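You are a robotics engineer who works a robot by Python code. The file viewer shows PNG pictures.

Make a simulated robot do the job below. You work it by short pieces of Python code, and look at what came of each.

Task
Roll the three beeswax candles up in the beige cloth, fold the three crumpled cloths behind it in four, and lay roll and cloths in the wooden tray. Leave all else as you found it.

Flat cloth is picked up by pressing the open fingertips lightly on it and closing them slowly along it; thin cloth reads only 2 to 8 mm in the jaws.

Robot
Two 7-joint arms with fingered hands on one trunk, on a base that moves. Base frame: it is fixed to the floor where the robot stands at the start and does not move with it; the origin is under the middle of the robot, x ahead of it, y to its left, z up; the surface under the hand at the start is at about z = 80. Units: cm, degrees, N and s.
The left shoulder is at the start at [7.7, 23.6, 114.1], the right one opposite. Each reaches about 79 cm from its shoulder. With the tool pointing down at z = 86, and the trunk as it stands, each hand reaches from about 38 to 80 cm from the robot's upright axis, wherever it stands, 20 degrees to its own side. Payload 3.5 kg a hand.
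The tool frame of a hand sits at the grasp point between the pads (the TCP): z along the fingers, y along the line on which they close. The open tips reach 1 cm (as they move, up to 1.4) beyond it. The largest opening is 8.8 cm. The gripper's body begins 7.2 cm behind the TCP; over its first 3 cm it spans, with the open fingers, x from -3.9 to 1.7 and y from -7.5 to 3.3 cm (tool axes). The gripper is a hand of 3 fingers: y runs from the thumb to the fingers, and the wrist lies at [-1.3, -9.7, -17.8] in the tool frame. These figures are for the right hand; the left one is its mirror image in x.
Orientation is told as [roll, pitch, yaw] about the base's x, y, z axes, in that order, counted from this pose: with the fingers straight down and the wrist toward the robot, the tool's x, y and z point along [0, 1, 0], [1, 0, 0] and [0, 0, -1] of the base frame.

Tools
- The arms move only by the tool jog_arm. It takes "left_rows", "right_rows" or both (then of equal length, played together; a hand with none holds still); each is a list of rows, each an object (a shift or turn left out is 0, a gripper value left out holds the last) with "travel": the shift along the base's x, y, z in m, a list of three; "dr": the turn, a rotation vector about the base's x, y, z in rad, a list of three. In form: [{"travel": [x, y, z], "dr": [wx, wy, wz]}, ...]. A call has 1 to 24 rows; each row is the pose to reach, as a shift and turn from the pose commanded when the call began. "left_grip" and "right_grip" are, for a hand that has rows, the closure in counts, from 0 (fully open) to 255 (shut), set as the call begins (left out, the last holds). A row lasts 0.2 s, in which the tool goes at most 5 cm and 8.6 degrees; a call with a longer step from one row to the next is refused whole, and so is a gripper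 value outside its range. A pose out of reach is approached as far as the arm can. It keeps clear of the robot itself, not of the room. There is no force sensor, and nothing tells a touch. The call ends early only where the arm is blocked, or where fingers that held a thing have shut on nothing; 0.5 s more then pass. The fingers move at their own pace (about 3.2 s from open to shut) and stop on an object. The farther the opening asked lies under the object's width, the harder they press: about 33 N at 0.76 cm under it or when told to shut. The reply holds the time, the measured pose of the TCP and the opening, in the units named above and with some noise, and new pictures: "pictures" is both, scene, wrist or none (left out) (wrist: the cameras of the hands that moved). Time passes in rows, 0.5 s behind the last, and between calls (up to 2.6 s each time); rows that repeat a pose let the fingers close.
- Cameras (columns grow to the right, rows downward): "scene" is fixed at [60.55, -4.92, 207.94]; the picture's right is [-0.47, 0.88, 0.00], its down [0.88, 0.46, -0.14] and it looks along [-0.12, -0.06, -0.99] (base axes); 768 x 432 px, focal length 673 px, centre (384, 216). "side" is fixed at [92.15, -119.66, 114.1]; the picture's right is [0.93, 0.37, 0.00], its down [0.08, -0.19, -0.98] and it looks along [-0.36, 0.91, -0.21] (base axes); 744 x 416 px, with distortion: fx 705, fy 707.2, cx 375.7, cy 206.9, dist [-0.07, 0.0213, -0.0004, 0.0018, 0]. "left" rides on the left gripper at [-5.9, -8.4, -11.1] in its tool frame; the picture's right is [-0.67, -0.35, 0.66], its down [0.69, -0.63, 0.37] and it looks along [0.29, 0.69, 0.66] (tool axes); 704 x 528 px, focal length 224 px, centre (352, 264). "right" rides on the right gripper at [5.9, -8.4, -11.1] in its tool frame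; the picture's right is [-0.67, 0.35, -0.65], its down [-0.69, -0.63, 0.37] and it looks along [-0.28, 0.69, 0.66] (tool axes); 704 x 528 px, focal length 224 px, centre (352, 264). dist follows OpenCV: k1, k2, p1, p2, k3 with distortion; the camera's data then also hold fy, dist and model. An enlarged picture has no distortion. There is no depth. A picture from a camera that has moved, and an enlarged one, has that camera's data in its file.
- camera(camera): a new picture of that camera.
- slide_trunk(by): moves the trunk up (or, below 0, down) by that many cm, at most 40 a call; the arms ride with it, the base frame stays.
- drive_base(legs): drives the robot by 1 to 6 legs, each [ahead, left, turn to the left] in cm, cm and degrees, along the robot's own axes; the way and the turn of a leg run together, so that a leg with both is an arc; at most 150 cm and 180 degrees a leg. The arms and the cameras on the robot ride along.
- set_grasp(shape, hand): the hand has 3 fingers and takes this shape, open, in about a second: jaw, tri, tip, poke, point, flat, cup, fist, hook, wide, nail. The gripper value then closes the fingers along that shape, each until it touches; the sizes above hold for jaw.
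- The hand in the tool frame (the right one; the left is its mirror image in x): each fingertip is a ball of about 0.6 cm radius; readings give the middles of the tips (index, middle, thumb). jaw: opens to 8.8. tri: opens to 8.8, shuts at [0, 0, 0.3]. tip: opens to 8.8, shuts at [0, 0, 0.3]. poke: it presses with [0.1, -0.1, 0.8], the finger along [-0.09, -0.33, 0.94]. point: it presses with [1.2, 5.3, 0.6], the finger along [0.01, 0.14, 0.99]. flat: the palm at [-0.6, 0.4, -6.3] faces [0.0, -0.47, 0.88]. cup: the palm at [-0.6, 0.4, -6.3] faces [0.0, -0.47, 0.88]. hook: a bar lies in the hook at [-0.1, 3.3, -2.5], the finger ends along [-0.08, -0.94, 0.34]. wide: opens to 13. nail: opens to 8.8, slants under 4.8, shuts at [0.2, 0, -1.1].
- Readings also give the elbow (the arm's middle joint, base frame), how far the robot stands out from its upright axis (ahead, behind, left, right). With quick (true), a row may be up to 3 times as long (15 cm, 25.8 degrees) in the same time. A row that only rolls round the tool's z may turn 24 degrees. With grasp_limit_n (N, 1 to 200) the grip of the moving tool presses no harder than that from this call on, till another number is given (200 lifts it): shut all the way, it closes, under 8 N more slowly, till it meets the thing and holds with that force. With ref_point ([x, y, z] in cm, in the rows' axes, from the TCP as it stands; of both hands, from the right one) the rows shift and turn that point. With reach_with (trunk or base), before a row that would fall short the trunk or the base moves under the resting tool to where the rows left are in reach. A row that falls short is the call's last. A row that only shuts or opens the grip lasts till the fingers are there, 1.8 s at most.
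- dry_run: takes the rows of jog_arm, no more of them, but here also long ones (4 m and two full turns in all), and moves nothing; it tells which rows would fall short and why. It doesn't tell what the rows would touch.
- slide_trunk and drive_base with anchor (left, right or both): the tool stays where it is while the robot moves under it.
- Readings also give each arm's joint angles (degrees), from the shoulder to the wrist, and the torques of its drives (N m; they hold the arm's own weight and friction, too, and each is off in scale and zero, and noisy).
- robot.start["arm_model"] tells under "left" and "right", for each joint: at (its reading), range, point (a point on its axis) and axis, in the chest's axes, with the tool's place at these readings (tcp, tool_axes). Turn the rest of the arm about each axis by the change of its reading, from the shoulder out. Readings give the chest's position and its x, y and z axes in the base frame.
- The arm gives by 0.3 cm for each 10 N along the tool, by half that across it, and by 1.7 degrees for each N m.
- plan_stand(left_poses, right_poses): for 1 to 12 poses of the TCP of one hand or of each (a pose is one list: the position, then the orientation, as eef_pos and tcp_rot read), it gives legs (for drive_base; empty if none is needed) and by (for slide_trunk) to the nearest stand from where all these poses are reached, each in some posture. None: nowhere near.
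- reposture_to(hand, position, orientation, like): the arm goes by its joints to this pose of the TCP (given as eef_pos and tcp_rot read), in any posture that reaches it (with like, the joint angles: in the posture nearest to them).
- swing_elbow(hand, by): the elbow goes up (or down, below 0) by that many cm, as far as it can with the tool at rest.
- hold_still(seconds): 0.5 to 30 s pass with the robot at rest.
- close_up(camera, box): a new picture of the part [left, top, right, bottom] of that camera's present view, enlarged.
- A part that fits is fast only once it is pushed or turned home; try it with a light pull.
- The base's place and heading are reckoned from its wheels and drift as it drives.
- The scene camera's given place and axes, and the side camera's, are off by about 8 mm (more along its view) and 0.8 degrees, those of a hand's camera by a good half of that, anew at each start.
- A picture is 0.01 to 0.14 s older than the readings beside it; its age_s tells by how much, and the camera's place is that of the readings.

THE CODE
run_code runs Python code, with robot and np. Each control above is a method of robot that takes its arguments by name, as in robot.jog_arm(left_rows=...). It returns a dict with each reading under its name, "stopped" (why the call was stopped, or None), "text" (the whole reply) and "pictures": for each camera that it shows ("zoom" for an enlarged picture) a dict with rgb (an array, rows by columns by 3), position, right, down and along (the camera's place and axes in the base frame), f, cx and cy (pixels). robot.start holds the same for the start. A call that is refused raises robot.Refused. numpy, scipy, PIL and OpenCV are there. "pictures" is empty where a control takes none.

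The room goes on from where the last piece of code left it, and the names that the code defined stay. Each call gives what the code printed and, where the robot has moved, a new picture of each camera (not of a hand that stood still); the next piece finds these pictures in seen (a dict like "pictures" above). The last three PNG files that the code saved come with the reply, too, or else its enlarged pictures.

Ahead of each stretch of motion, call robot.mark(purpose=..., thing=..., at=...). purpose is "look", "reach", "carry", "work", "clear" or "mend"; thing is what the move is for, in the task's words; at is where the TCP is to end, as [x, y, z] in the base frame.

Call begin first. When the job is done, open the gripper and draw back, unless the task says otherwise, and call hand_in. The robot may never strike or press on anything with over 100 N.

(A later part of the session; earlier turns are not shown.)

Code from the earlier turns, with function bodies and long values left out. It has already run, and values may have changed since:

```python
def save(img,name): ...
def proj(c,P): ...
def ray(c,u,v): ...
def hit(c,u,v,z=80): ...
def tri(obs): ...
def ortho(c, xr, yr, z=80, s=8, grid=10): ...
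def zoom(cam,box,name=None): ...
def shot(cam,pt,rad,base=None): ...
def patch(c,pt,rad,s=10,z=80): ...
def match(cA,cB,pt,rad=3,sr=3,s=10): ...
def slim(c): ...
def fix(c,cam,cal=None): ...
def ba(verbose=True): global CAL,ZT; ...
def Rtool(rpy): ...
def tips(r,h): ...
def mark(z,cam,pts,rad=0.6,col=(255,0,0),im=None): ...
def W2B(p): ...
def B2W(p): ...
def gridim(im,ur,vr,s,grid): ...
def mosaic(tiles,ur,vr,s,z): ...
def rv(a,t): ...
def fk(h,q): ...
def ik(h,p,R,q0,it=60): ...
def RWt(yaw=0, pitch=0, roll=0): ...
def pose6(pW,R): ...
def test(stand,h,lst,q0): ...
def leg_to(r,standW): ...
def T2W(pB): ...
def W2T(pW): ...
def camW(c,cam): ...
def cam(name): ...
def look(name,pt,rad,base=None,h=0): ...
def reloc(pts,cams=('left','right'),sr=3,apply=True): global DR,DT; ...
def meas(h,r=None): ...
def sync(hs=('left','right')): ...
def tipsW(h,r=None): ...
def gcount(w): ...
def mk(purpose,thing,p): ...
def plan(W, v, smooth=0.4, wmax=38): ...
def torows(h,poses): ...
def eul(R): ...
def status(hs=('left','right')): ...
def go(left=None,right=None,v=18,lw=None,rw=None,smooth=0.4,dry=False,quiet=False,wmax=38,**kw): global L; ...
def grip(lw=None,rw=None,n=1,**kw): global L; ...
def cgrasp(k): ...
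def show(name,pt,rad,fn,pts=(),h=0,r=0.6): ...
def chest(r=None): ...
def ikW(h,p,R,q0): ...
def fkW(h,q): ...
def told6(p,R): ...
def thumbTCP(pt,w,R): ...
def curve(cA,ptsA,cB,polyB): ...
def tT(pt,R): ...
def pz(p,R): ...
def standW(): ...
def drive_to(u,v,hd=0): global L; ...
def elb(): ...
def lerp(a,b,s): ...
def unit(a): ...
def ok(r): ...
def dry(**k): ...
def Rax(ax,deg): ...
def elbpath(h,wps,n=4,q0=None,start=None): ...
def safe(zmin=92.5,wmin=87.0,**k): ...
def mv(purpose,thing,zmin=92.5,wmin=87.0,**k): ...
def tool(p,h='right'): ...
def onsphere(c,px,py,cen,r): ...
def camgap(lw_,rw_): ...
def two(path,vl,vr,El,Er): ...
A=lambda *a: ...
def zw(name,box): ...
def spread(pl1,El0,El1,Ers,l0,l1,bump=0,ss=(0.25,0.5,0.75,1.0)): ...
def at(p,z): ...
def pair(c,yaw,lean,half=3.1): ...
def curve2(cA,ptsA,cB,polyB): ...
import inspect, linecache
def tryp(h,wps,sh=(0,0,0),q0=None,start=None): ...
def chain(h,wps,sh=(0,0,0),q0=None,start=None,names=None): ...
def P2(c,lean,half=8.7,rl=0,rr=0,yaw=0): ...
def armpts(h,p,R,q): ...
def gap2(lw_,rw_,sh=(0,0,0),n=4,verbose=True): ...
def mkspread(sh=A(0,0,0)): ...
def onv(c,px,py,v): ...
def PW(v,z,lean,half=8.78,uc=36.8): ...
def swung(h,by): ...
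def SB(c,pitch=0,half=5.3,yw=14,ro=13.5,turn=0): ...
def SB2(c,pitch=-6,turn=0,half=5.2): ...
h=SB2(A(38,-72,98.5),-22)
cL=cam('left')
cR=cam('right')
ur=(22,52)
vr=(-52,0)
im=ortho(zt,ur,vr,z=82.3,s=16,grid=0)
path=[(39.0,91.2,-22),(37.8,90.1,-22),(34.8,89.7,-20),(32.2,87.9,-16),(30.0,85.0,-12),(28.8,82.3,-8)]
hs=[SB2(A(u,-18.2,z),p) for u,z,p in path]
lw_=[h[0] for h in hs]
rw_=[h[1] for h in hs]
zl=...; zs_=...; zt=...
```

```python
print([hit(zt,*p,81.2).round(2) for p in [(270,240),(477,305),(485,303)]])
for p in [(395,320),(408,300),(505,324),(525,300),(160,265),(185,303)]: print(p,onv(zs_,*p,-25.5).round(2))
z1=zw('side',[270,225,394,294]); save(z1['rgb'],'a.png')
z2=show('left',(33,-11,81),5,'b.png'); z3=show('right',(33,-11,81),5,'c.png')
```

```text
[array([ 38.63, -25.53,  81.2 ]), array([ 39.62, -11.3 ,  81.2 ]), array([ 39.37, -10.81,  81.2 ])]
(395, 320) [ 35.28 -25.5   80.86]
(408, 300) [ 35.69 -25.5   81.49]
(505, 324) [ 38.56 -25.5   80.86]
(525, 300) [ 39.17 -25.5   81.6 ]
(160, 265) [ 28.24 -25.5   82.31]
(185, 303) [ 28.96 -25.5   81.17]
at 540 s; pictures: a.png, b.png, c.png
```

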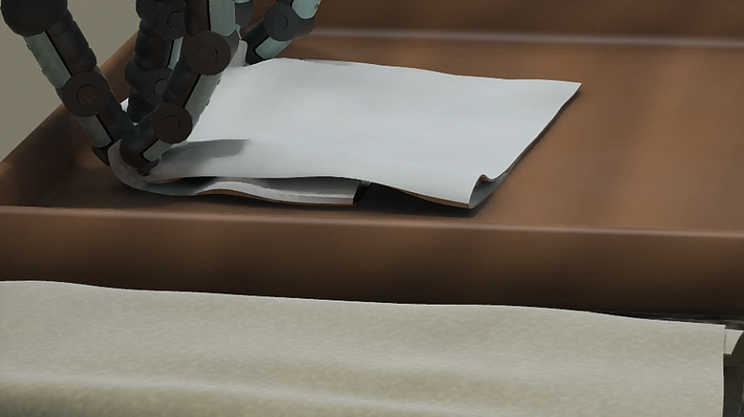

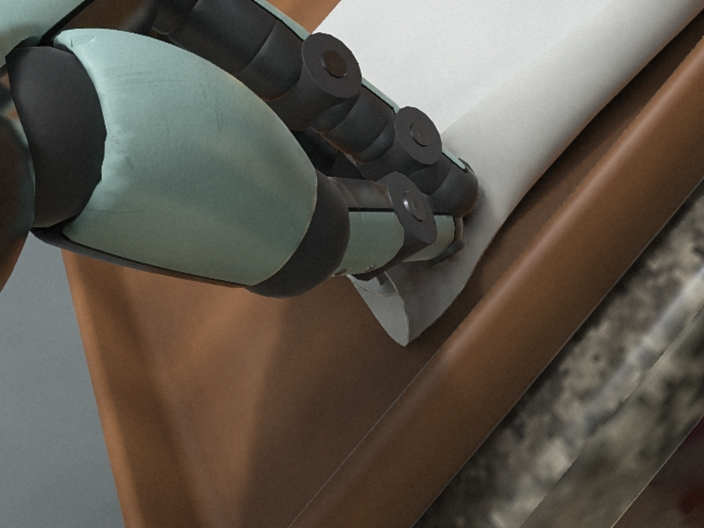

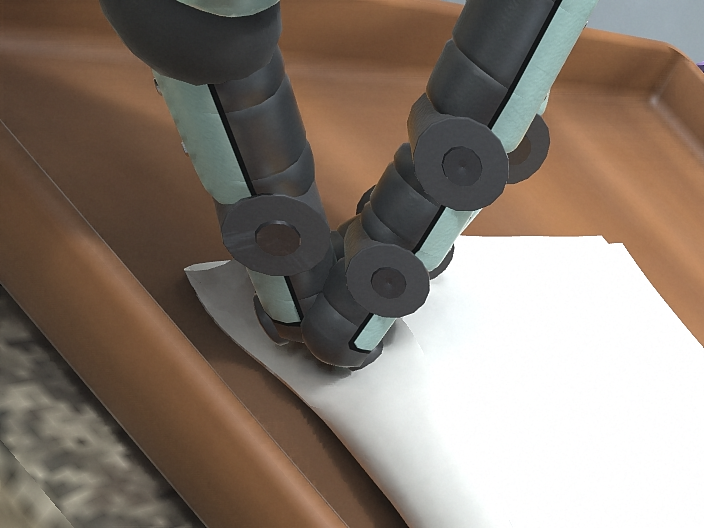

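```python
p1=[(30.5,86,-2),(33,90.5,8),(34,92.2,20)]
p2=[(35.3,91.0,22),(38.3,90.7,22),(41.2,88.6,22),(43.6,85.4,22),(45.0,82.0,22)]
hs=[SB2(A(u,-18.2,z),p) for u,z,p in p1+p2]
lw_=[h[0] for h in hs]; rw_=[h[1] for h in hs]; gap2(lw_,rw_)
o=chain('left',lw_)
print(dry(left=lw_,right=rw_))
```

```text
gap 3.0 L [ 30. -13.  86.] [31, 4, -10, 139, 76, -150, 79] [ 9.  2. 79.] R [ 30. -23.  86.] [73, 44, -61, 133, 71, -105, 118] [ 24. -59.  98.]
gap 3.0 L [ 33. -13.  90.] [50, 23, -13, 129, 112, -159, 113] [18.  9. 86.] R [ 33. -23.  90.] [81, 46, -55, 123, 91, -102, 111] [ 25. -58. 102.]
gap 3.0 L [ 34. -13.  92.] [59, 31, -16, 118, 125, -154, 118] [21. 11. 91.] R [ 34. -23.  92.] [85, 45, -53, 113, 107, -102, 105] [ 26. -58. 104.]
gap 3.0 L [ 35. -13.  91.] [58, 29, -15, 113, 124, -155, 115] [21. 10. 90.] R [ 35. -23.  91.] [83, 44, -53, 108, 107, -101, 101] [ 26. -57. 103.]
gap 3.0 L [ 38. -13.  91.] [60, 24, -12, 106, 120, -157, 109] [22.  8. 90.] R [ 38. -23.  91.] [83, 41, -53, 101, 107, -101, 95] [ 26. -56. 103.]
gap 3.0 L [ 41. -13.  89.] [59, 15, -5, 98, 111, -161, 101] [21.  4. 88.] R [ 41. -23.  89.] [82, 38, -52, 93, 103, -99, 88] [ 27. -55. 101.]
gap 3.0 L [ 44. -13.  85.] [58, 3, 7, 91, 89, -159, 82] [20. -2. 87.] R [ 44. -23.  85.] [79, 35, -52, 86, 99, -96, 81] [ 26. -54.  99.]
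gap 3.0 L [ 45. -13.  82.] [57, 2, 7, 85, 75, -143, 66] [20. -2. 86.] R [ 45. -23.  82.] [77, 32, -52, 80, 95, -92, 75] [ 26. -53.  98.]
l 0 [ 30. -13.  86.] err 0.0 q [31, 4, -10, 139, 76, -150, 79] elb [ 9.  2. 79.] wr [ 22.  -6. 103.]
l 1 [ 33. -13.  90.] err 0.0 q [50, 23, -13, 129, 112, -158, 113] elb [18.  9. 86.] wr [ 27.  -6. 109.]
l 2 [ 34. -13.  92.] err 0.0 q [59, 31, -16, 118, 125, -153, 118] elb [21. 11. 91.] wr [ 32.  -6. 111.]
l 3 [ 35. -13.  91.] err 0.0 q [58, 29, -15, 113, 124, -155, 115] elb [21. 10. 90.] wr [ 34.  -6. 110.]
l 4 [ 38. -13.  91.] err 0.0 q [60, 24, -12, 106, 120, -157, 109] elb [22.  8. 90.] wr [ 37.  -6. 110.]
l 5 [ 41. -13.  89.] err 0.0 q [59, 15, -5, 98, 110, -161, 100] elb [21.  4. 88.] wr [ 40.  -6. 108.]
l 6 [ 44. -13.  85.] err 0.0 q [58, 3, 6, 91, 90, -158, 82] elb [20. -2. 87.] wr [ 43.  -6. 104.]
l 7 [ 45. -13.  82.] err 0.0 q [57, 3, 6, 85, 75, -143, 66] elb [20. -2. 86.] wr [ 44.  -6. 101.]
OK
at 540 s; pictures: scene, side
```

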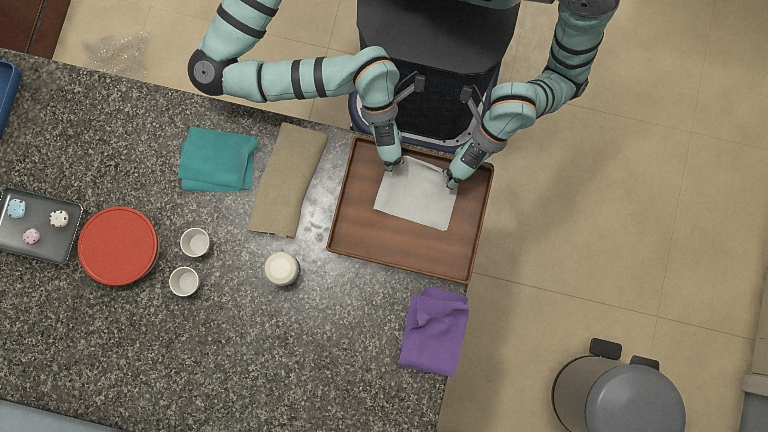

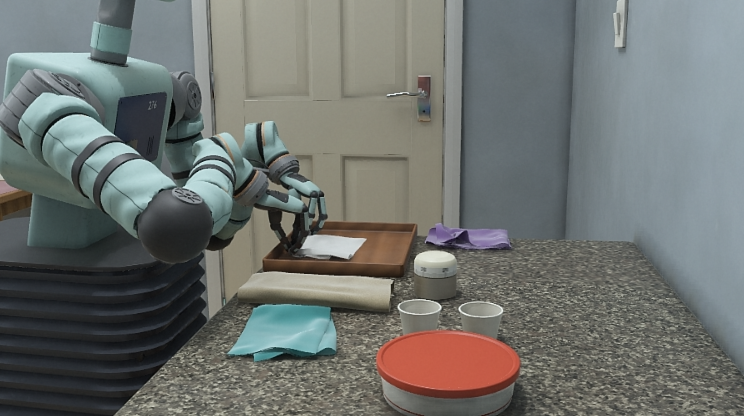

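```python
p1=[(31,86,-2),(33.5,90.8,8),(34.3,92.6,20)]
hs=[SB2(A(u,-18.2,z),p) for u,z,p in p1]
if mv('mend','white cloth: even out the second fold',left=[h[0] for h in hs],right=[h[1] for h in hs],v=8,zmin=76):
    L=robot.swing_elbow(hand='left',by=14); sync(); elb()
    zs_=show('side',(35,-19,87),9,'c.png',h=7); zt=show('scene',(35,-18.5,84),12,'b.png')
```

```text
left lowest elbow [ 4.  5. 77.] wrist [19. -6. 99.] ikerr 0.0 q [60, 31, -16, 117, 126, -154, 118]
right lowest elbow [ 23. -59.  95.] wrist [ 19. -31.  99.] ikerr 0.0 q [86, 45, -54, 112, 108, -102, 104]
dry OK
t 542.0 10 rows
left at [ 34.36 -12.73  92.55] rpy [-16.8  19.  -17. ] err [ 0.06  0.27 -0.05] 0.2 w 0.0 q [62, 40, -22, 118, 119, -136, 109]
right at [ 34.27 -23.28  92.63] rpy [16.5 18.9 16.9] err [-0.03  0.12  0.03] 0.4 w 0.0 q [86, 45, -54, 113, 108, -103, 106]
elbows [22. 15. 94.] [ 26. -58. 105.]
elbows [ 21.  21. 108.] [ 26. -58. 105.]
at 543 s; pictures: scene, right, left, side, c.png, b.png
```

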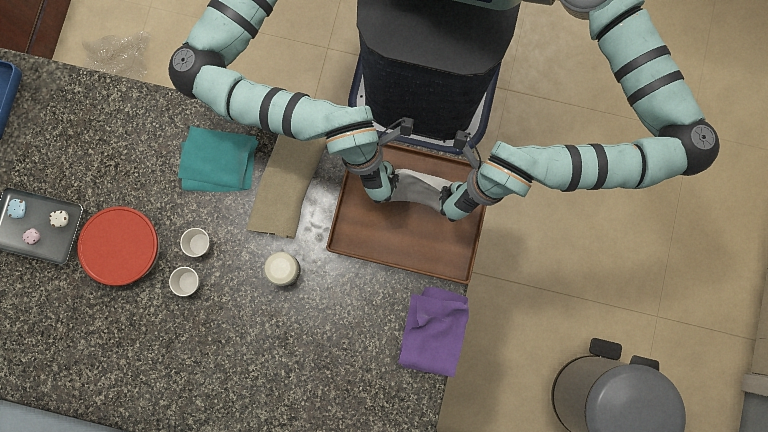

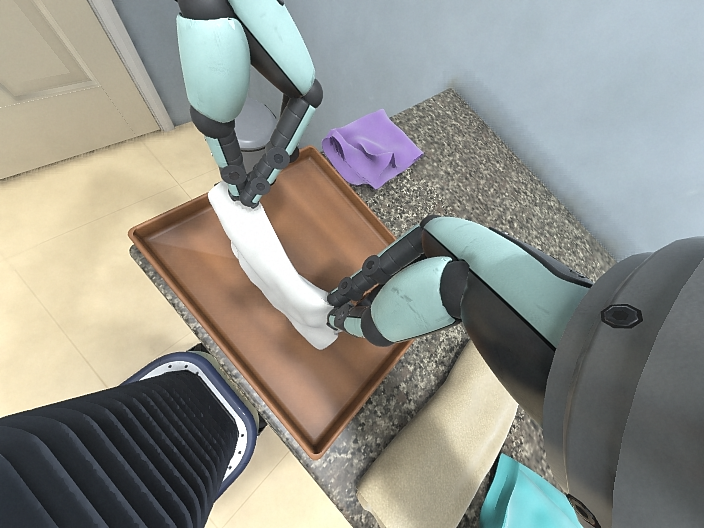

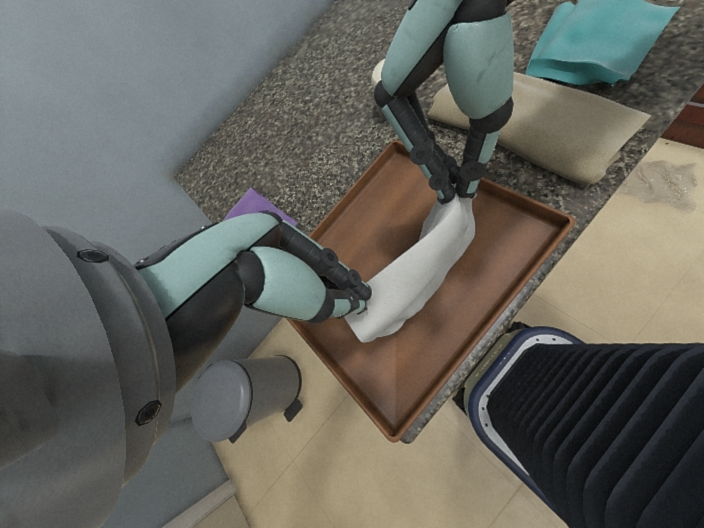

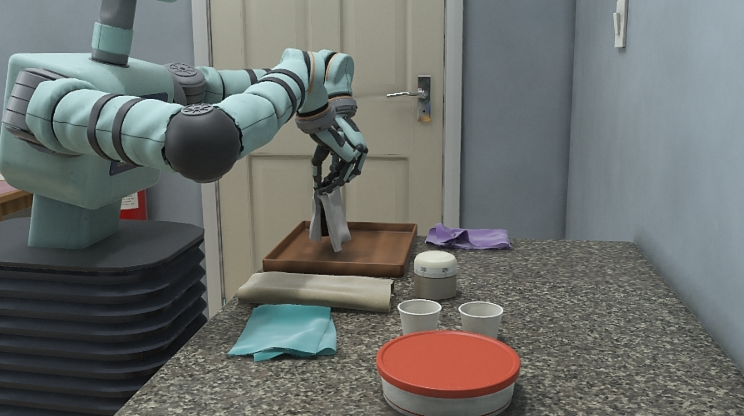

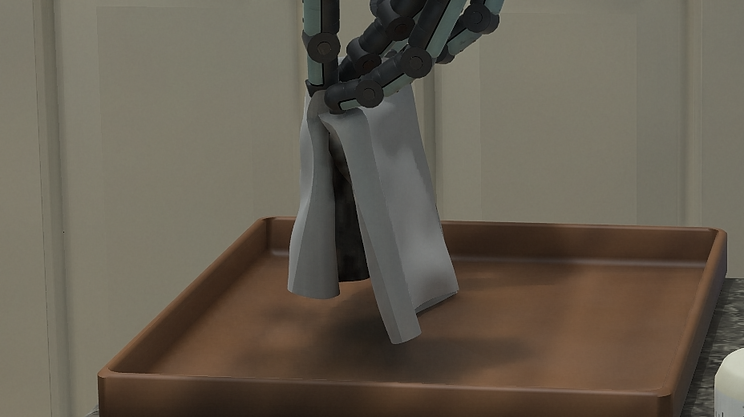

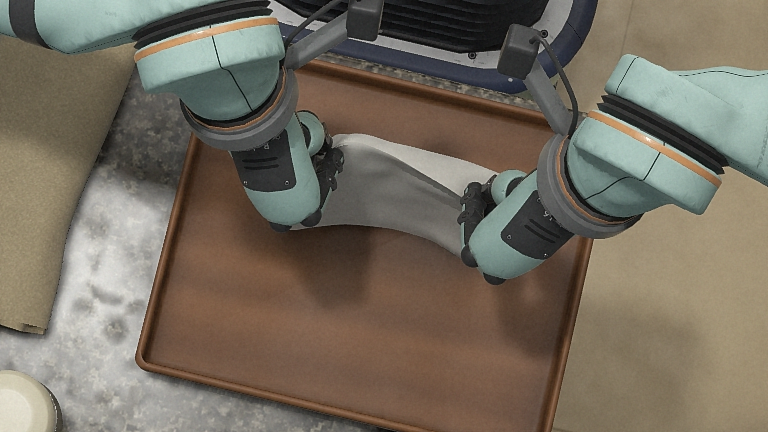

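```python
for p in [(288,290),(338,297),(393,343),(420,335)]: print(p,onv(zs_,*p,-25.3).round(1))
for p in [(340,281),(368,279),(457,291)]: print(p,onv(zs_,*p,-11.0).round(1))
```

```text
(288, 290) [ 31.9 -25.3  84.2]
(338, 297) [ 34.  -25.3  84. ]
(393, 343) [ 36.3 -25.3  82.1]
(420, 335) [ 37.4 -25.3  82.4]
(340, 281) [ 30.9 -11.   80.9]
(368, 279) [ 32.2 -11.   81. ]
(457, 291) [ 36.5 -11.   80.6]
at 543 s; pictures: none, as the robot has not moved
```

```python
p2=[(32.6,92.0,26),(33.6,91.2,26),(38.2,90.9,26),(41.5,88.5,25),(43.8,85.2,24),(45.1,82.0,22)]
hs=[SB2(A(u,-18.2,z),p) for u,z,p in p2]
if mv('carry','white cloth: lay it folded in the tray',left=[h[0] for h in hs],right=[h[1] for h in hs],v=[6,5,6,7,7,5]):
    zs_=show('side',(41,-19,82),8,'c.png',h=3); zt=show('scene',(39,-18.5,81),12,'b.png'); zl=show('left',(40,-18,81),8,'a.png')
```

```text
left lowest elbow [ 24.  15. 101.] wrist [ 44.  -6. 101.] ikerr 0.0 q [77, 48, -58, 87, 102, -83, 67]
right lowest elbow [ 26. -53.  98.] wrist [ 44. -31. 101.] ikerr 0.0 q [77, 32, -52, 80, 95, -92, 76]
dry OK
t 547.5 18 rows
left at [ 45.09 -13.02  82.38] rpy [-17.3  20.7 -16.8] err [-0.01 -0.02  0.38] 0.6 w 0.0 q [78, 49, -59, 88, 102, -83, 68]
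right at [ 44.99 -23.38  82.  ] rpy [17.5 21.2 17.3] err [-0.11  0.02 -0.  ] 0.2 w 0.0 q [77, 32, -52, 81, 95, -92, 76]
elbows [ 24.  15. 101.] [ 26. -53.  98.]
at 547 s; pictures: scene, right, left, side, c.png, b.png, a.png
```

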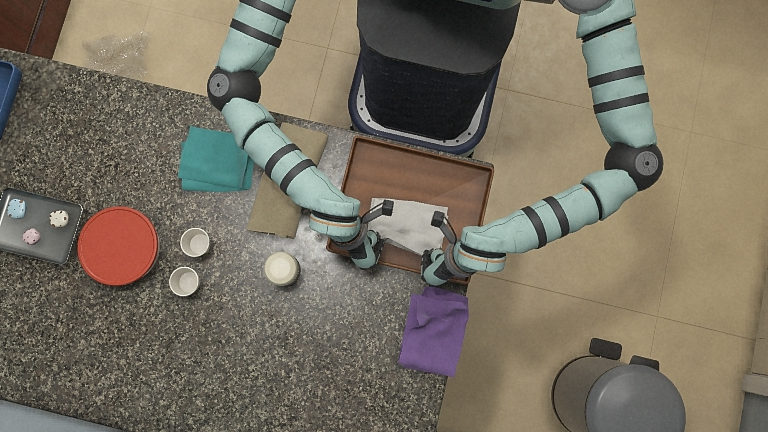

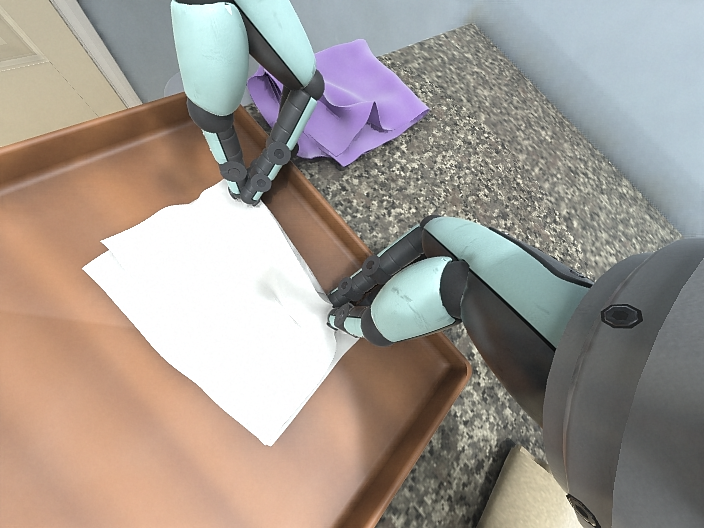

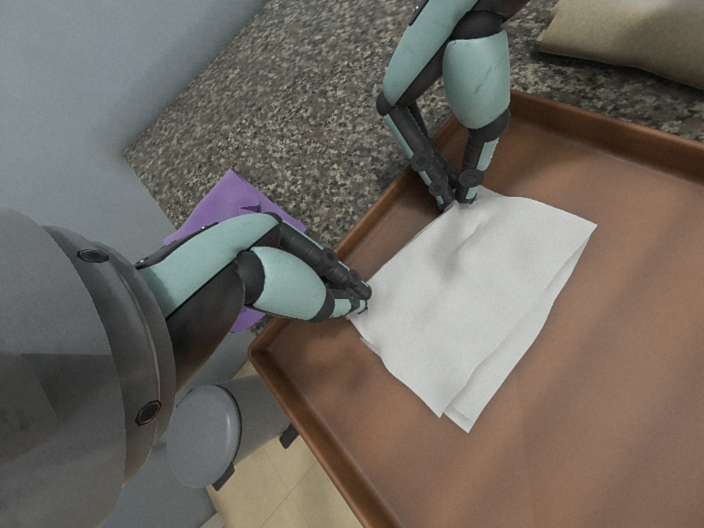

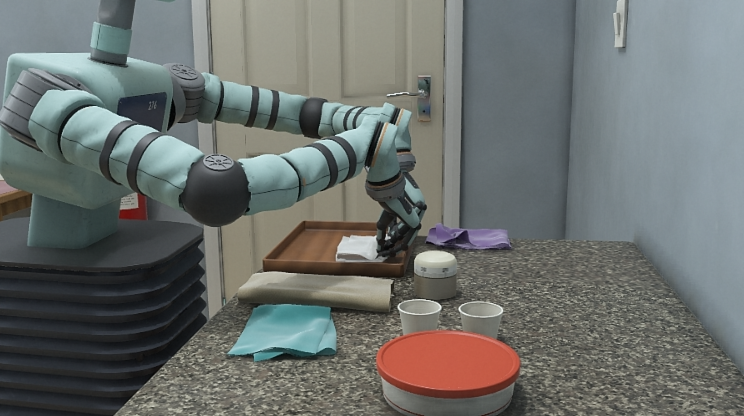

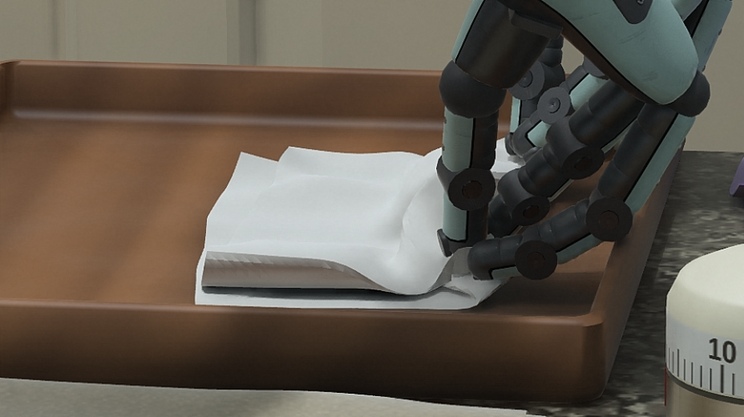

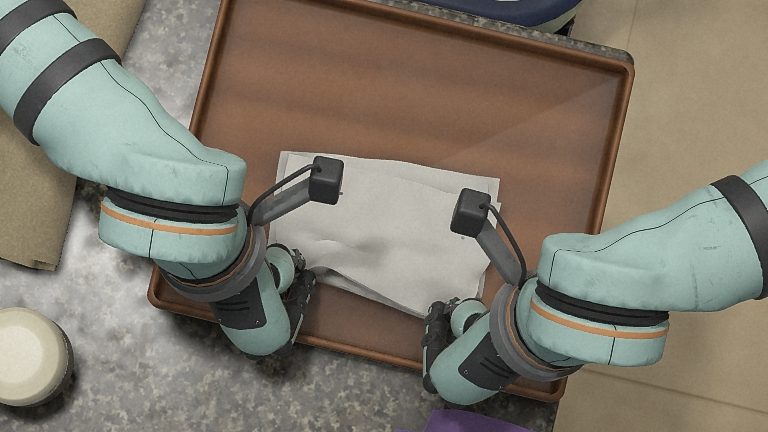

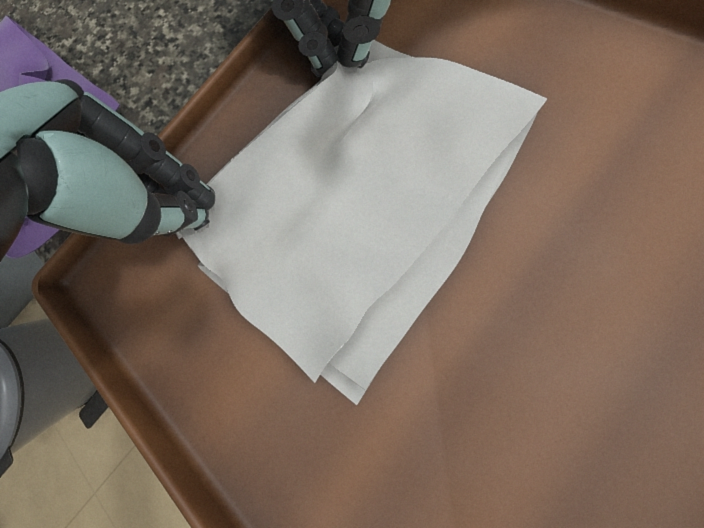

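```python
h=SB2(A(45.0,-18.2,82.4),6)
if mv('clear','white cloth',left=[h[0]],right=[h[1]],v=5):
    h2=SB2(A(45.2,-18.2,84.5),6); h3=SB2(A(43,-18.2,91),0,half=7)
    mv('clear','white cloth',left=[h[0],h2[0],h3[0]],right=[h[1],h2[1],h3[1]],v=[('t',0.8),4,10],lw=2.2,rw=2.2)
    zs_=show('side',(41,-19,82),8,'c.png',h=3); zt=show('scene',(39,-18.5,81),12,'b.png'); zl=show('left',(40,-18,81),8,'a.png')
```

```text
left lowest elbow [ 22.  18. 100.] wrist [ 39.  -6. 100.] ikerr 0.0 q [72, 52, -58, 101, 81, -74, 74]
right lowest elbow [ 25. -55.  96.] wrist [ 39. -31. 100.] ikerr 0.0 q [73, 36, -53, 95, 75, -85, 81]
dry OK
t 548.7 5 rows
left at [ 45.05 -12.92  82.45] rpy [-13.   6. -16.] err [0.05 0.08 0.05] 0.4 w 0.0 q [72, 53, -57, 102, 81, -74, 74]
right at [ 44.99 -23.37  82.41] rpy [12.8  5.8 16.1] err [-0.01  0.03  0.01] 0.1 w 0.0 q [73, 36, -53, 96, 76, -86, 82]
elbows [ 22.  18. 100.] [ 25. -56.  96.]
left lowest elbow [ 23.  18. 100.] wrist [ 39.  -6. 100.] ikerr 0.0 q [77, 62, -53, 114, 86, -79, 80]
right lowest elbow [ 25. -55.  96.] wrist [ 39. -31. 100.] ikerr 0.0 q [78, 44, -50, 109, 81, -94, 90]
dry OK
t 552.6 13 rows
left at [ 43.02 -11.18  91.04] rpy [-11.3   0.2 -15.7] err [0.02 0.02 0.04] 0.5 w 2.1 q [78, 63, -53, 114, 86, -80, 81]
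right at [ 43.01 -25.18  90.95] rpy [11.2  0.2 16.3] err [ 0.01  0.02 -0.05] 0.4 w 2.2 q [78, 44, -50, 109, 82, -94, 90]
elbows [ 21.  21. 105.] [ 25. -58. 101.]
at 553 s; pictures: scene, right, left, side, c.png, b.png, a.png
```

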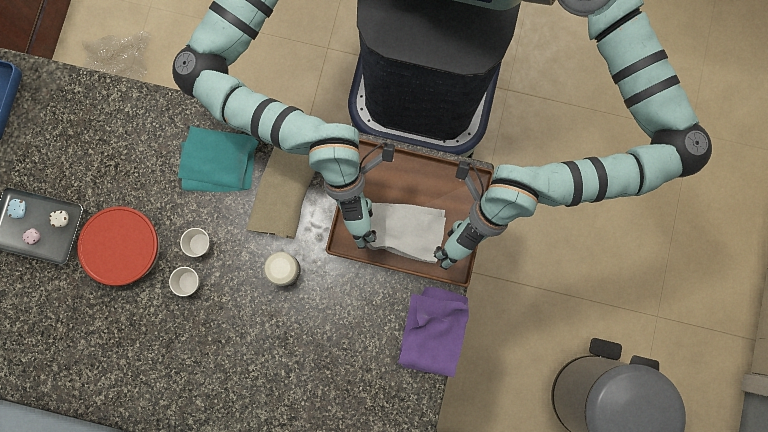

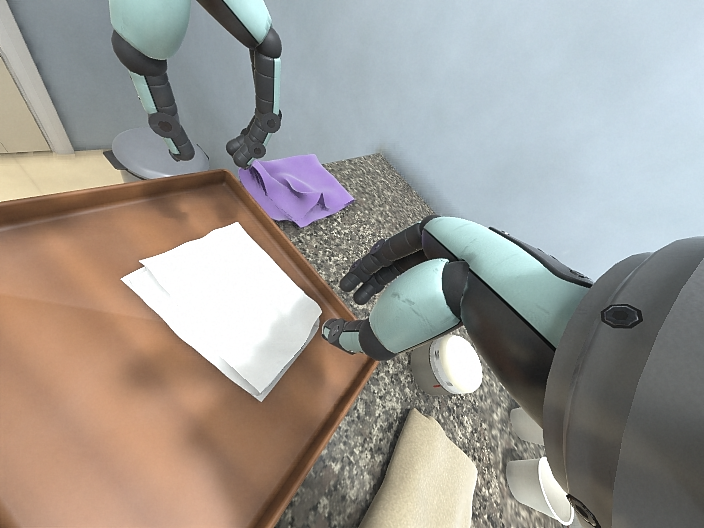

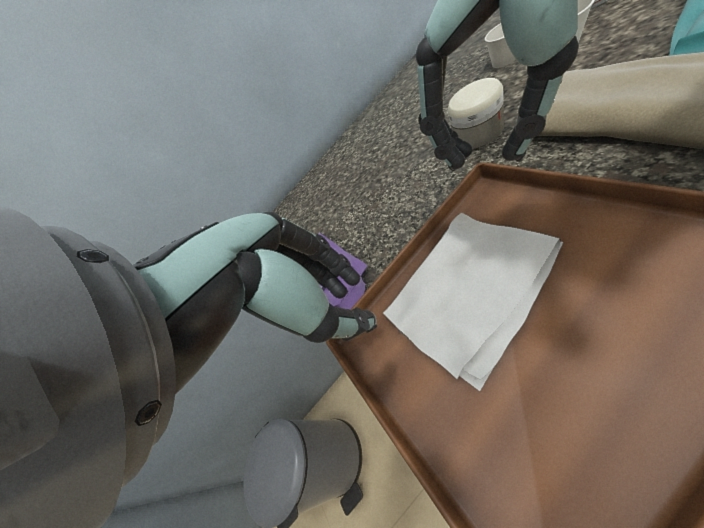

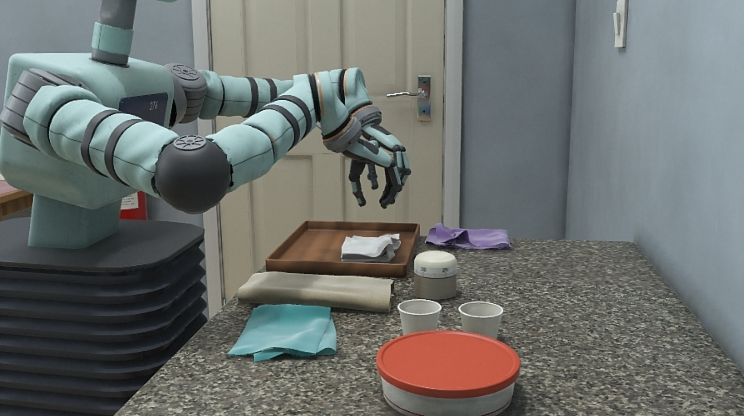

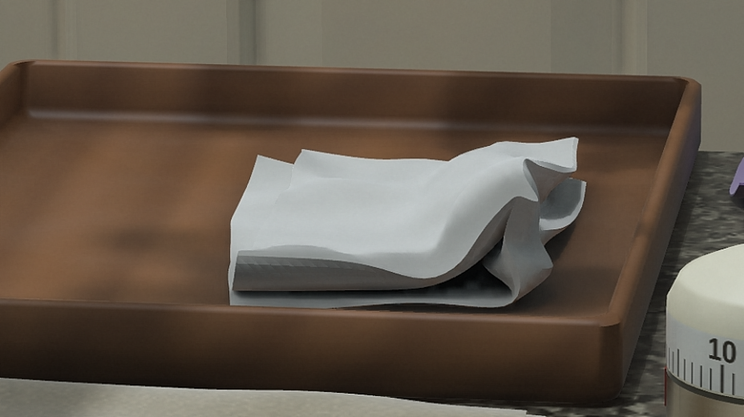

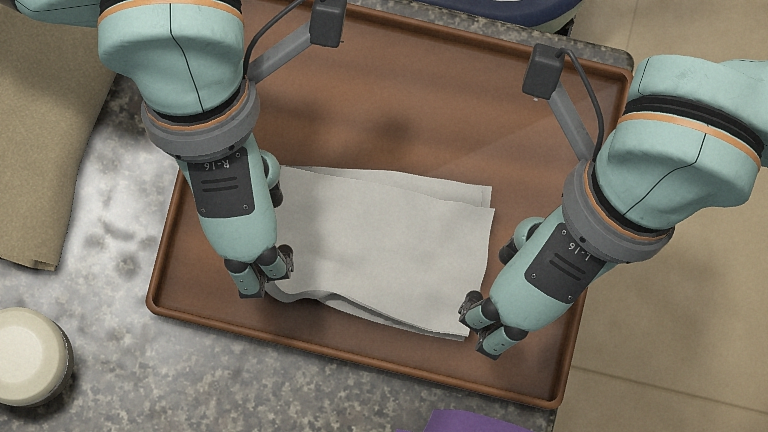

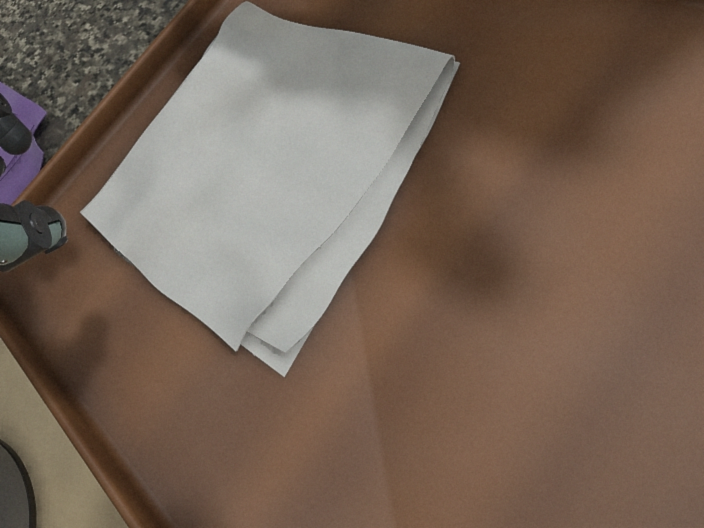

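```python
print('crest left',tri([(zl,81,214),(zs_,577,138)]))
print('crest right',tri([(zl,247,2),(zs_,527,160)]))
print('hems',tri([(zl,237,350),(zs_,302,150)]),tri([(zl,285,376),(zs_,257,155)]),tri([(zl,455,56),(zs_,238,255)]))
ur=(22,52); vr=(-36,0)
im=ortho(zt,ur,vr,z=82.3,s=18,grid=0); save(gridim(im,ur,vr,18,2),'a.png')
zr=show('right',(43,-18,82),8,'b.png')
```

```text
crest left (array([ 45.76559938, -11.51026718,  82.0102493 ]), [0.02, 0.02])
crest right (array([ 45.38083679, -24.08426068,  84.39592666]), [0.36, 0.36])
hems (array([ 37.1374672 , -11.73022125,  81.44126905]), [0.02, 0.02]) (array([ 35.65820266, -12.17398342,  81.33266632]), [0.11, 0.11]) (array([ 37.7238206 , -26.04026314,  82.07638729]), [0.04, 0.04])
at 553 s; pictures: a.png, b.png
```

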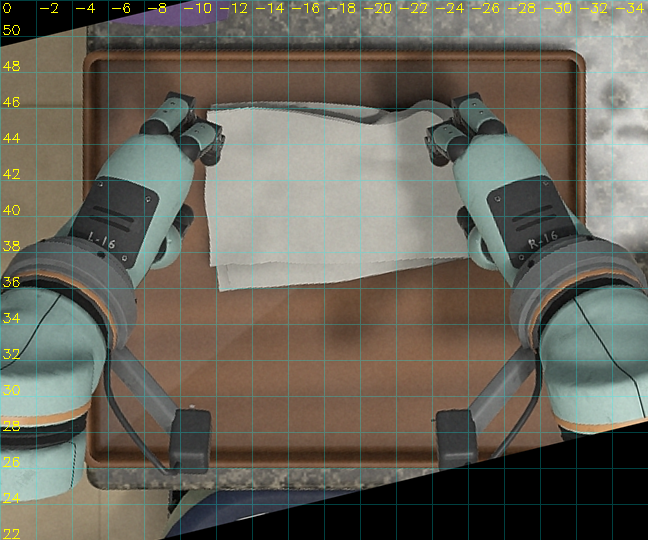

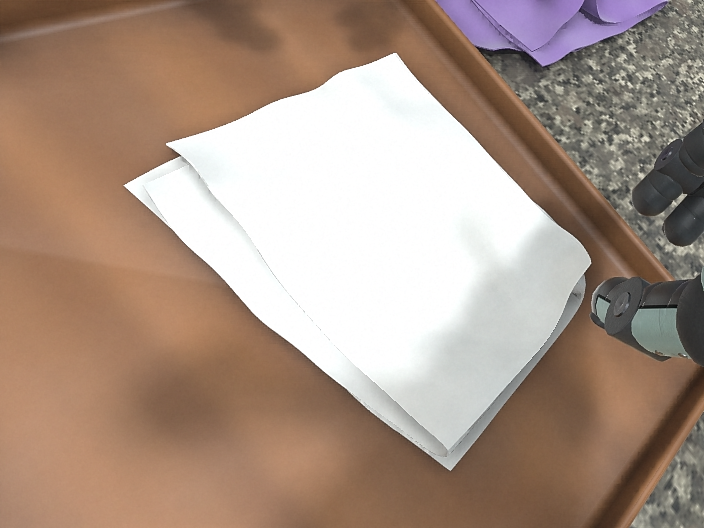

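```python
Rp=RWt(14,-12,4)
rw_=[(A(43,-24.2,86.3),Rp),(A(45.0,-24,84.4),Rp),(A(46.1,-24,83.0),Rp),(A(46.2,-24,82.05),Rp),(A(46.2,-24,82.05),Rp),(A(45.8,-24.3,85),Rp),(A(43,-30,91),RWt(25,-8,4))]
lw_=[(A(43,-9,92),RWt(-20,0,-11))]*7
if mv('work','white cloth: pat the fold flat',left=lw_,right=rw_,v=[9,5,4,3,('t',0.4),6,12],rw=0):
    zs_=show('side',(41,-19,82),8,'c.png',h=3); zt=show('scene',(39,-18.5,81),12,'b.png'); zr=show('right',(37,-43,82),12,'a.png')
```

```text
left lowest elbow [ 21.  21. 105.] wrist [ 35.  -3. 108.] ikerr 0.0 q [76, 66, -51, 113, 91, -76, 71]
right lowest elbow [ 24. -56.  95.] wrist [ 34. -30.  97.] ikerr 0.0 q [74, 55, -50, 117, 74, -82, 76]
dry OK
t 557.0 20 rows
left at [43.05 -8.95 92.02] rpy [-11.3   0.  -19.8] err [0.05 0.05 0.02] 0.4 w 2.1 q [76, 67, -50, 114, 91, -76, 71]
right at [ 42.94 -29.97  90.96] rpy [ 4.2 -7.8 24.9] err [-0.06  0.03 -0.04] 0.3 w 0.0 q [74, 54, -49, 117, 75, -84, 77]
elbows [ 19.  22. 105.] [ 22. -64. 101.]
at 557 s; pictures: scene, right, left, side, c.png, b.png, a.png
```

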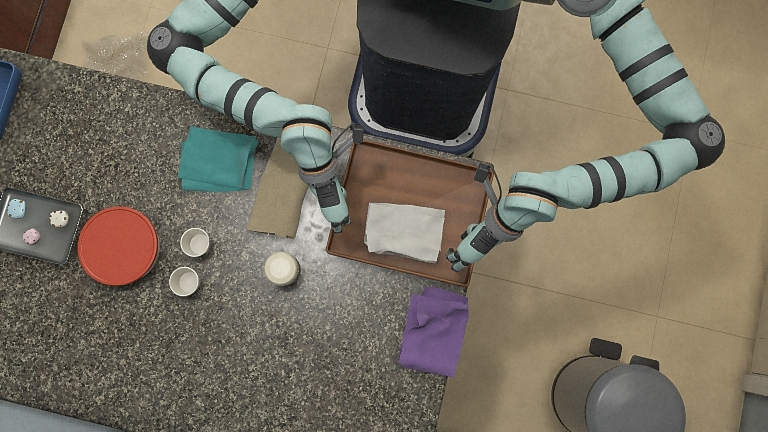

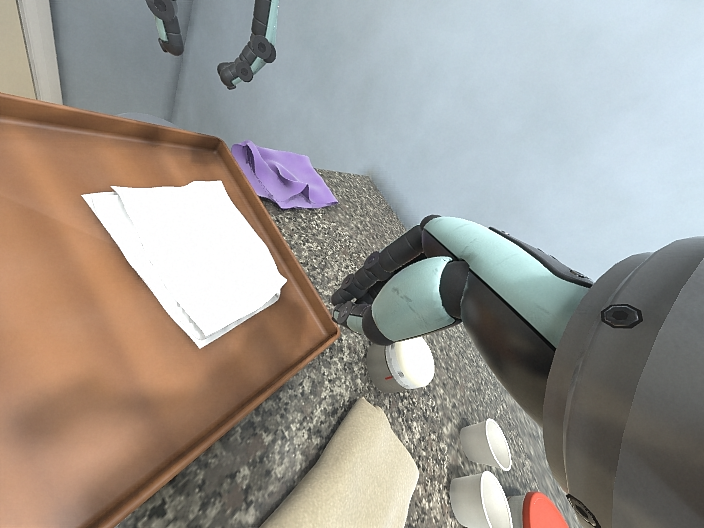

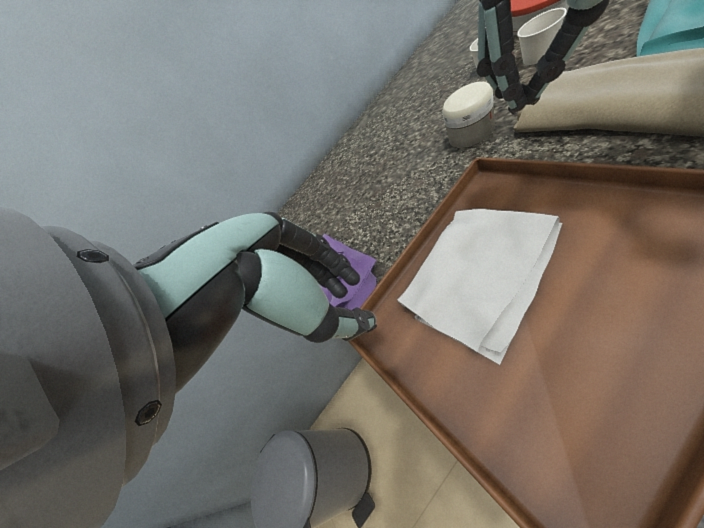

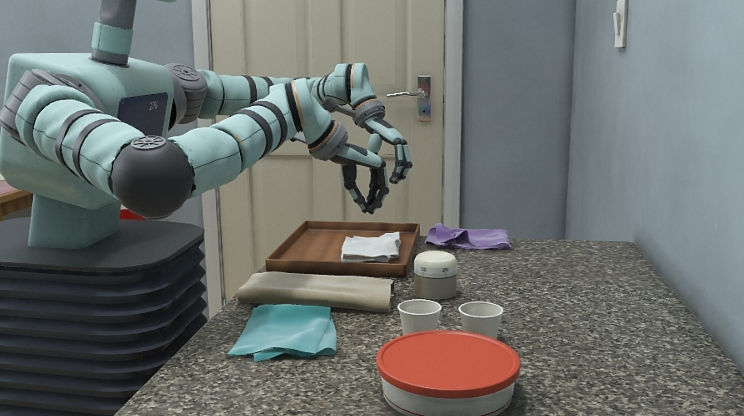

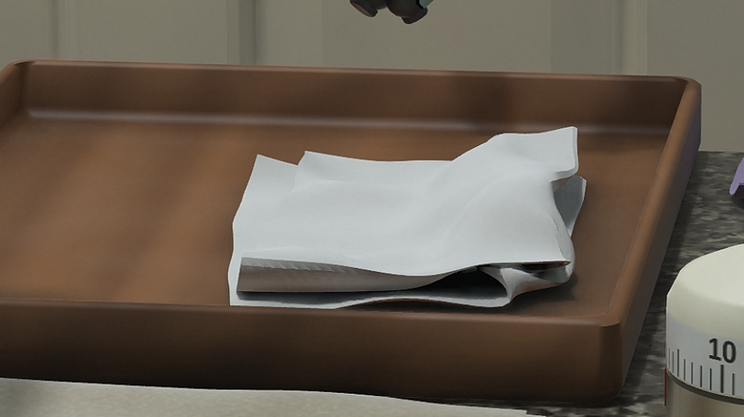

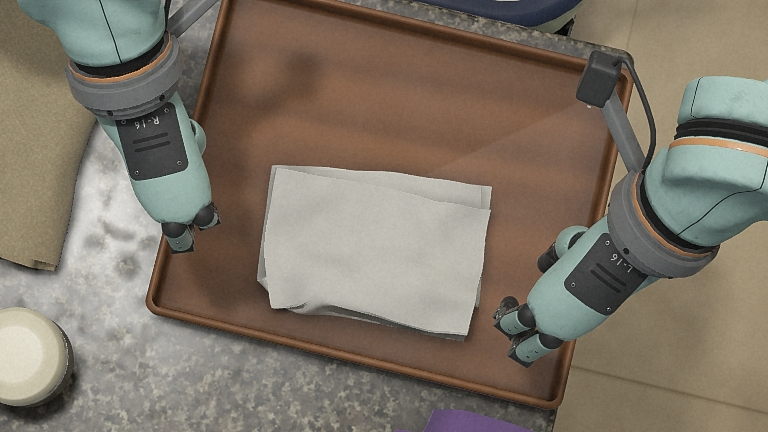

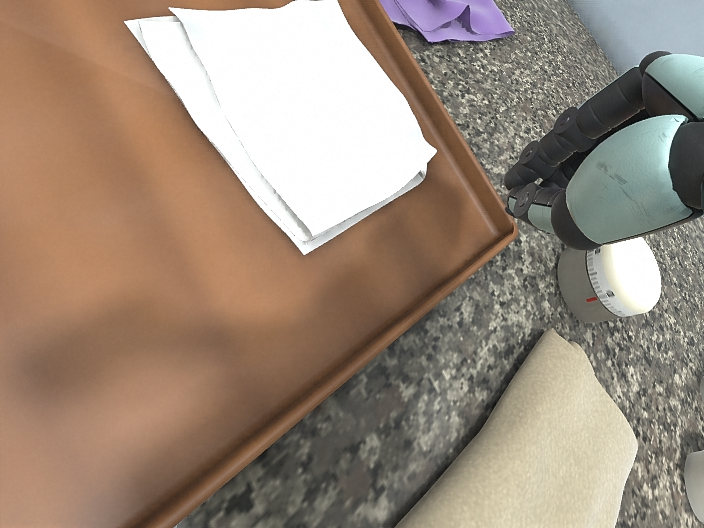

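```python
zs_=show('side',(38,-43,82),13,'a.png',h=3); zt=show('scene',(38,-43,81),13,'b.png'); zl=show('left',(38,-43,82),12,'c.png',h=2)
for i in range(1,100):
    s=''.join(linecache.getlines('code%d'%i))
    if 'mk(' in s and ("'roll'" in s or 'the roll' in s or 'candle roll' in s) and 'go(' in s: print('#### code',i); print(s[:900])
```

```text
at 557 s; pictures: a.png, b.png, c.png
```

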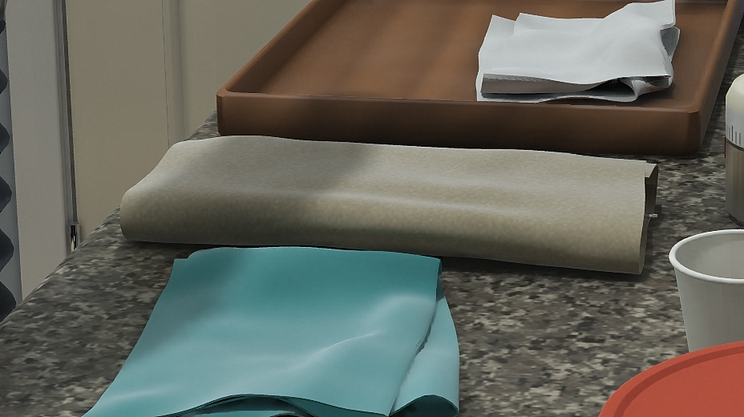

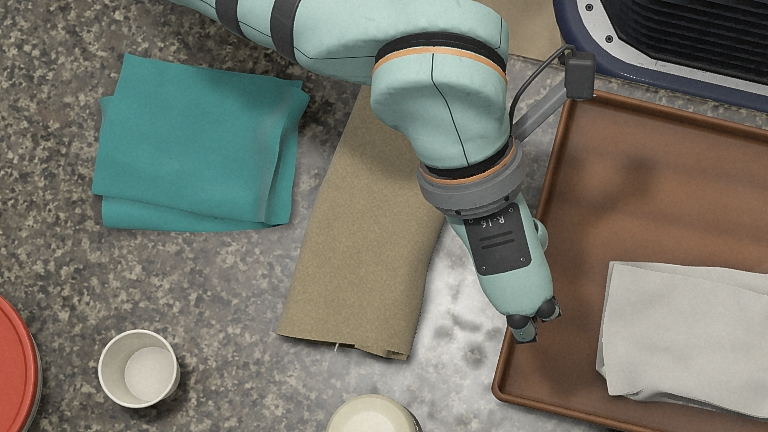

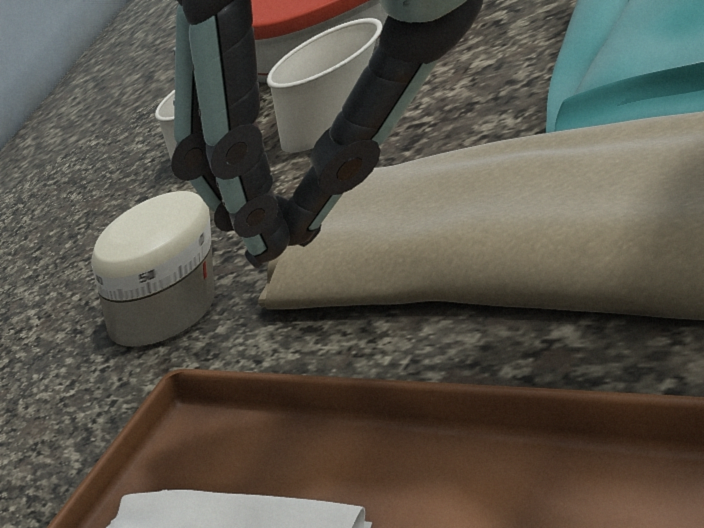

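```python
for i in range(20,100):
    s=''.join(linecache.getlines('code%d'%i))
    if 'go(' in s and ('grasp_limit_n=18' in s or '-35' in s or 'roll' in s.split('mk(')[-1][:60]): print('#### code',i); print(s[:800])
z1=show('scene',(48,-42.5,81.5),4,'a.png'); z2=show('side',(47,-43,82),5,'b.png',h=2); z3=show('right',(46,-42,82),6,'c.png')
```

```text
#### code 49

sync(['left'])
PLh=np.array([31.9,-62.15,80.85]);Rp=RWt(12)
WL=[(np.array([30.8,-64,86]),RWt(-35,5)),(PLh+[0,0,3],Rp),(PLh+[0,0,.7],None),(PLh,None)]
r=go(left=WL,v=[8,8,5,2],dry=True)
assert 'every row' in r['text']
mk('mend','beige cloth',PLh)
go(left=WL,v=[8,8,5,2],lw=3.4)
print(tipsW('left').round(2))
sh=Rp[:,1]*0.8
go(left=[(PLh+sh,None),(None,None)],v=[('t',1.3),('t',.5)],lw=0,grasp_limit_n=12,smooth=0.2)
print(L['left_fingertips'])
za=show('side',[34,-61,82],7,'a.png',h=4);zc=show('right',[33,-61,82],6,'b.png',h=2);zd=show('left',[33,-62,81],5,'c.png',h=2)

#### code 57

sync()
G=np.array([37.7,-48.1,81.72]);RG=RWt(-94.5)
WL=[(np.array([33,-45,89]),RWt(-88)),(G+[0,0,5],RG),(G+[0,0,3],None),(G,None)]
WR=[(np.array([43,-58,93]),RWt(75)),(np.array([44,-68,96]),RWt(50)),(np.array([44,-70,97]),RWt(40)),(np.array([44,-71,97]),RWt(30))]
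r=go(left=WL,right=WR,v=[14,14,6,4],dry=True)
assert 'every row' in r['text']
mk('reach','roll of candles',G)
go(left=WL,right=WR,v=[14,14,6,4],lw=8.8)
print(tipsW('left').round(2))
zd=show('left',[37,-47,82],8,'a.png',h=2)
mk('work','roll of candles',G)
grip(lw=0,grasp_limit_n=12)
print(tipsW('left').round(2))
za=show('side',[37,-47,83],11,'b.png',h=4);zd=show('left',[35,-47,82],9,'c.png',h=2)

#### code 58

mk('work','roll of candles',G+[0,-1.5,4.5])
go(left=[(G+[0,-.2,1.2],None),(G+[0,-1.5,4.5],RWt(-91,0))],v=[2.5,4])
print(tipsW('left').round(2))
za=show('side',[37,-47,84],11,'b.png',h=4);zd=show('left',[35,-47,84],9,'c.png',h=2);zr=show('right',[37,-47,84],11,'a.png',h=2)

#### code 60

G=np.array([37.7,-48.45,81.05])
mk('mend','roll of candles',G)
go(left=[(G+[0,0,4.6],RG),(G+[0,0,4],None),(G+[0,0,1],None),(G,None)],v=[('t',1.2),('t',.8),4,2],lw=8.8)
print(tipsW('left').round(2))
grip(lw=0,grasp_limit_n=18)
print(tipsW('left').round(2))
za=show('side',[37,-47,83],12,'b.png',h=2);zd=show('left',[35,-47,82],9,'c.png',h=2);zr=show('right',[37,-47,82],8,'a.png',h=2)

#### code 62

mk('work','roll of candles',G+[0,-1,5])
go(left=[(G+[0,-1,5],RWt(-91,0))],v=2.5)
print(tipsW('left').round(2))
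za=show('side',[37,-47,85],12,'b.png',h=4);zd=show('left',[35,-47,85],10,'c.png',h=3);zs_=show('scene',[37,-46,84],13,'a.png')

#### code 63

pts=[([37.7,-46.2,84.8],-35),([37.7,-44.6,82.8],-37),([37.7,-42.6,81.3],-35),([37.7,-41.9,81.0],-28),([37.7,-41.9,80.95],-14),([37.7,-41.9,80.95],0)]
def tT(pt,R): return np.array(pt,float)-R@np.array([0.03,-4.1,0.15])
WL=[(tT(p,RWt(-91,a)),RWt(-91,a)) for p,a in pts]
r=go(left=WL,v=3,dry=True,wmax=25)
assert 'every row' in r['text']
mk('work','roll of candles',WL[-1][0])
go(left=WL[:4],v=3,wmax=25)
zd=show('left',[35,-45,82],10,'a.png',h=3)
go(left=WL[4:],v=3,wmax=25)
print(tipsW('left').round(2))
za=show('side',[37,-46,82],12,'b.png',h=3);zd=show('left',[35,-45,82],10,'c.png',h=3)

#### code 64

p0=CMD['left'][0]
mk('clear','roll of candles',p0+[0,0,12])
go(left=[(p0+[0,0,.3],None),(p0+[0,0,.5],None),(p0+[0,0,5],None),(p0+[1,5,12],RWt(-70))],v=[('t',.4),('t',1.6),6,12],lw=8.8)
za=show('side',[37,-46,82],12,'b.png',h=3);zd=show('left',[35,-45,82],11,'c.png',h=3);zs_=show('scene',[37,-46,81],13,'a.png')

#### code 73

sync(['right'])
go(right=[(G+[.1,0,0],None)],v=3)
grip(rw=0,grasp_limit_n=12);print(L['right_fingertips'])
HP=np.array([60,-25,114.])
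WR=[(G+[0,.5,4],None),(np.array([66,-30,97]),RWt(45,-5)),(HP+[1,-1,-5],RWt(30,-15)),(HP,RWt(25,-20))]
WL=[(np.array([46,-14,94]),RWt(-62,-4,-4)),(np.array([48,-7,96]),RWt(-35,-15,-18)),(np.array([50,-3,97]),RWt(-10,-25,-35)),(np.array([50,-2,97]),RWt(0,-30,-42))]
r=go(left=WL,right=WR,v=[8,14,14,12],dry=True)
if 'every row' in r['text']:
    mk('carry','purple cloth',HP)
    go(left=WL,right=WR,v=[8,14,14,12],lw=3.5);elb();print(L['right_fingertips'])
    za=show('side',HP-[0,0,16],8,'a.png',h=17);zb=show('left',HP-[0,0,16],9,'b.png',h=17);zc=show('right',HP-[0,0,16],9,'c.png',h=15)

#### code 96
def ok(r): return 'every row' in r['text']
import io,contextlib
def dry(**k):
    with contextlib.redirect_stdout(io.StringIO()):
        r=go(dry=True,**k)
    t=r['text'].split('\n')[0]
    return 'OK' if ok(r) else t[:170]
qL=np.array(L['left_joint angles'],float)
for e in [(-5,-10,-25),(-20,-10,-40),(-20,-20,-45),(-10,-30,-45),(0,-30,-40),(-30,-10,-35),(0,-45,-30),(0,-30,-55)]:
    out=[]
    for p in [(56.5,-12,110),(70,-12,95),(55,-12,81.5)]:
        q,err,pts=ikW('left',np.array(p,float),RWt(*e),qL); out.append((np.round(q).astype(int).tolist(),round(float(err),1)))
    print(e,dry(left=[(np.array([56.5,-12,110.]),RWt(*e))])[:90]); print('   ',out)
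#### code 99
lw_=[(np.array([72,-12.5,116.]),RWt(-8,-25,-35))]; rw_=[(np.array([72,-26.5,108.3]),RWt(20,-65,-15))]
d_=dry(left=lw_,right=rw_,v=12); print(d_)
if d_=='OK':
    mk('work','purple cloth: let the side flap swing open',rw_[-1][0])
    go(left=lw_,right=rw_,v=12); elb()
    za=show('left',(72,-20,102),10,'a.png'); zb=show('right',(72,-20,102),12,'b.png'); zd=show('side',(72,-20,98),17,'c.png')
at 557 s; pictures: a.png, b.png, c.png
```

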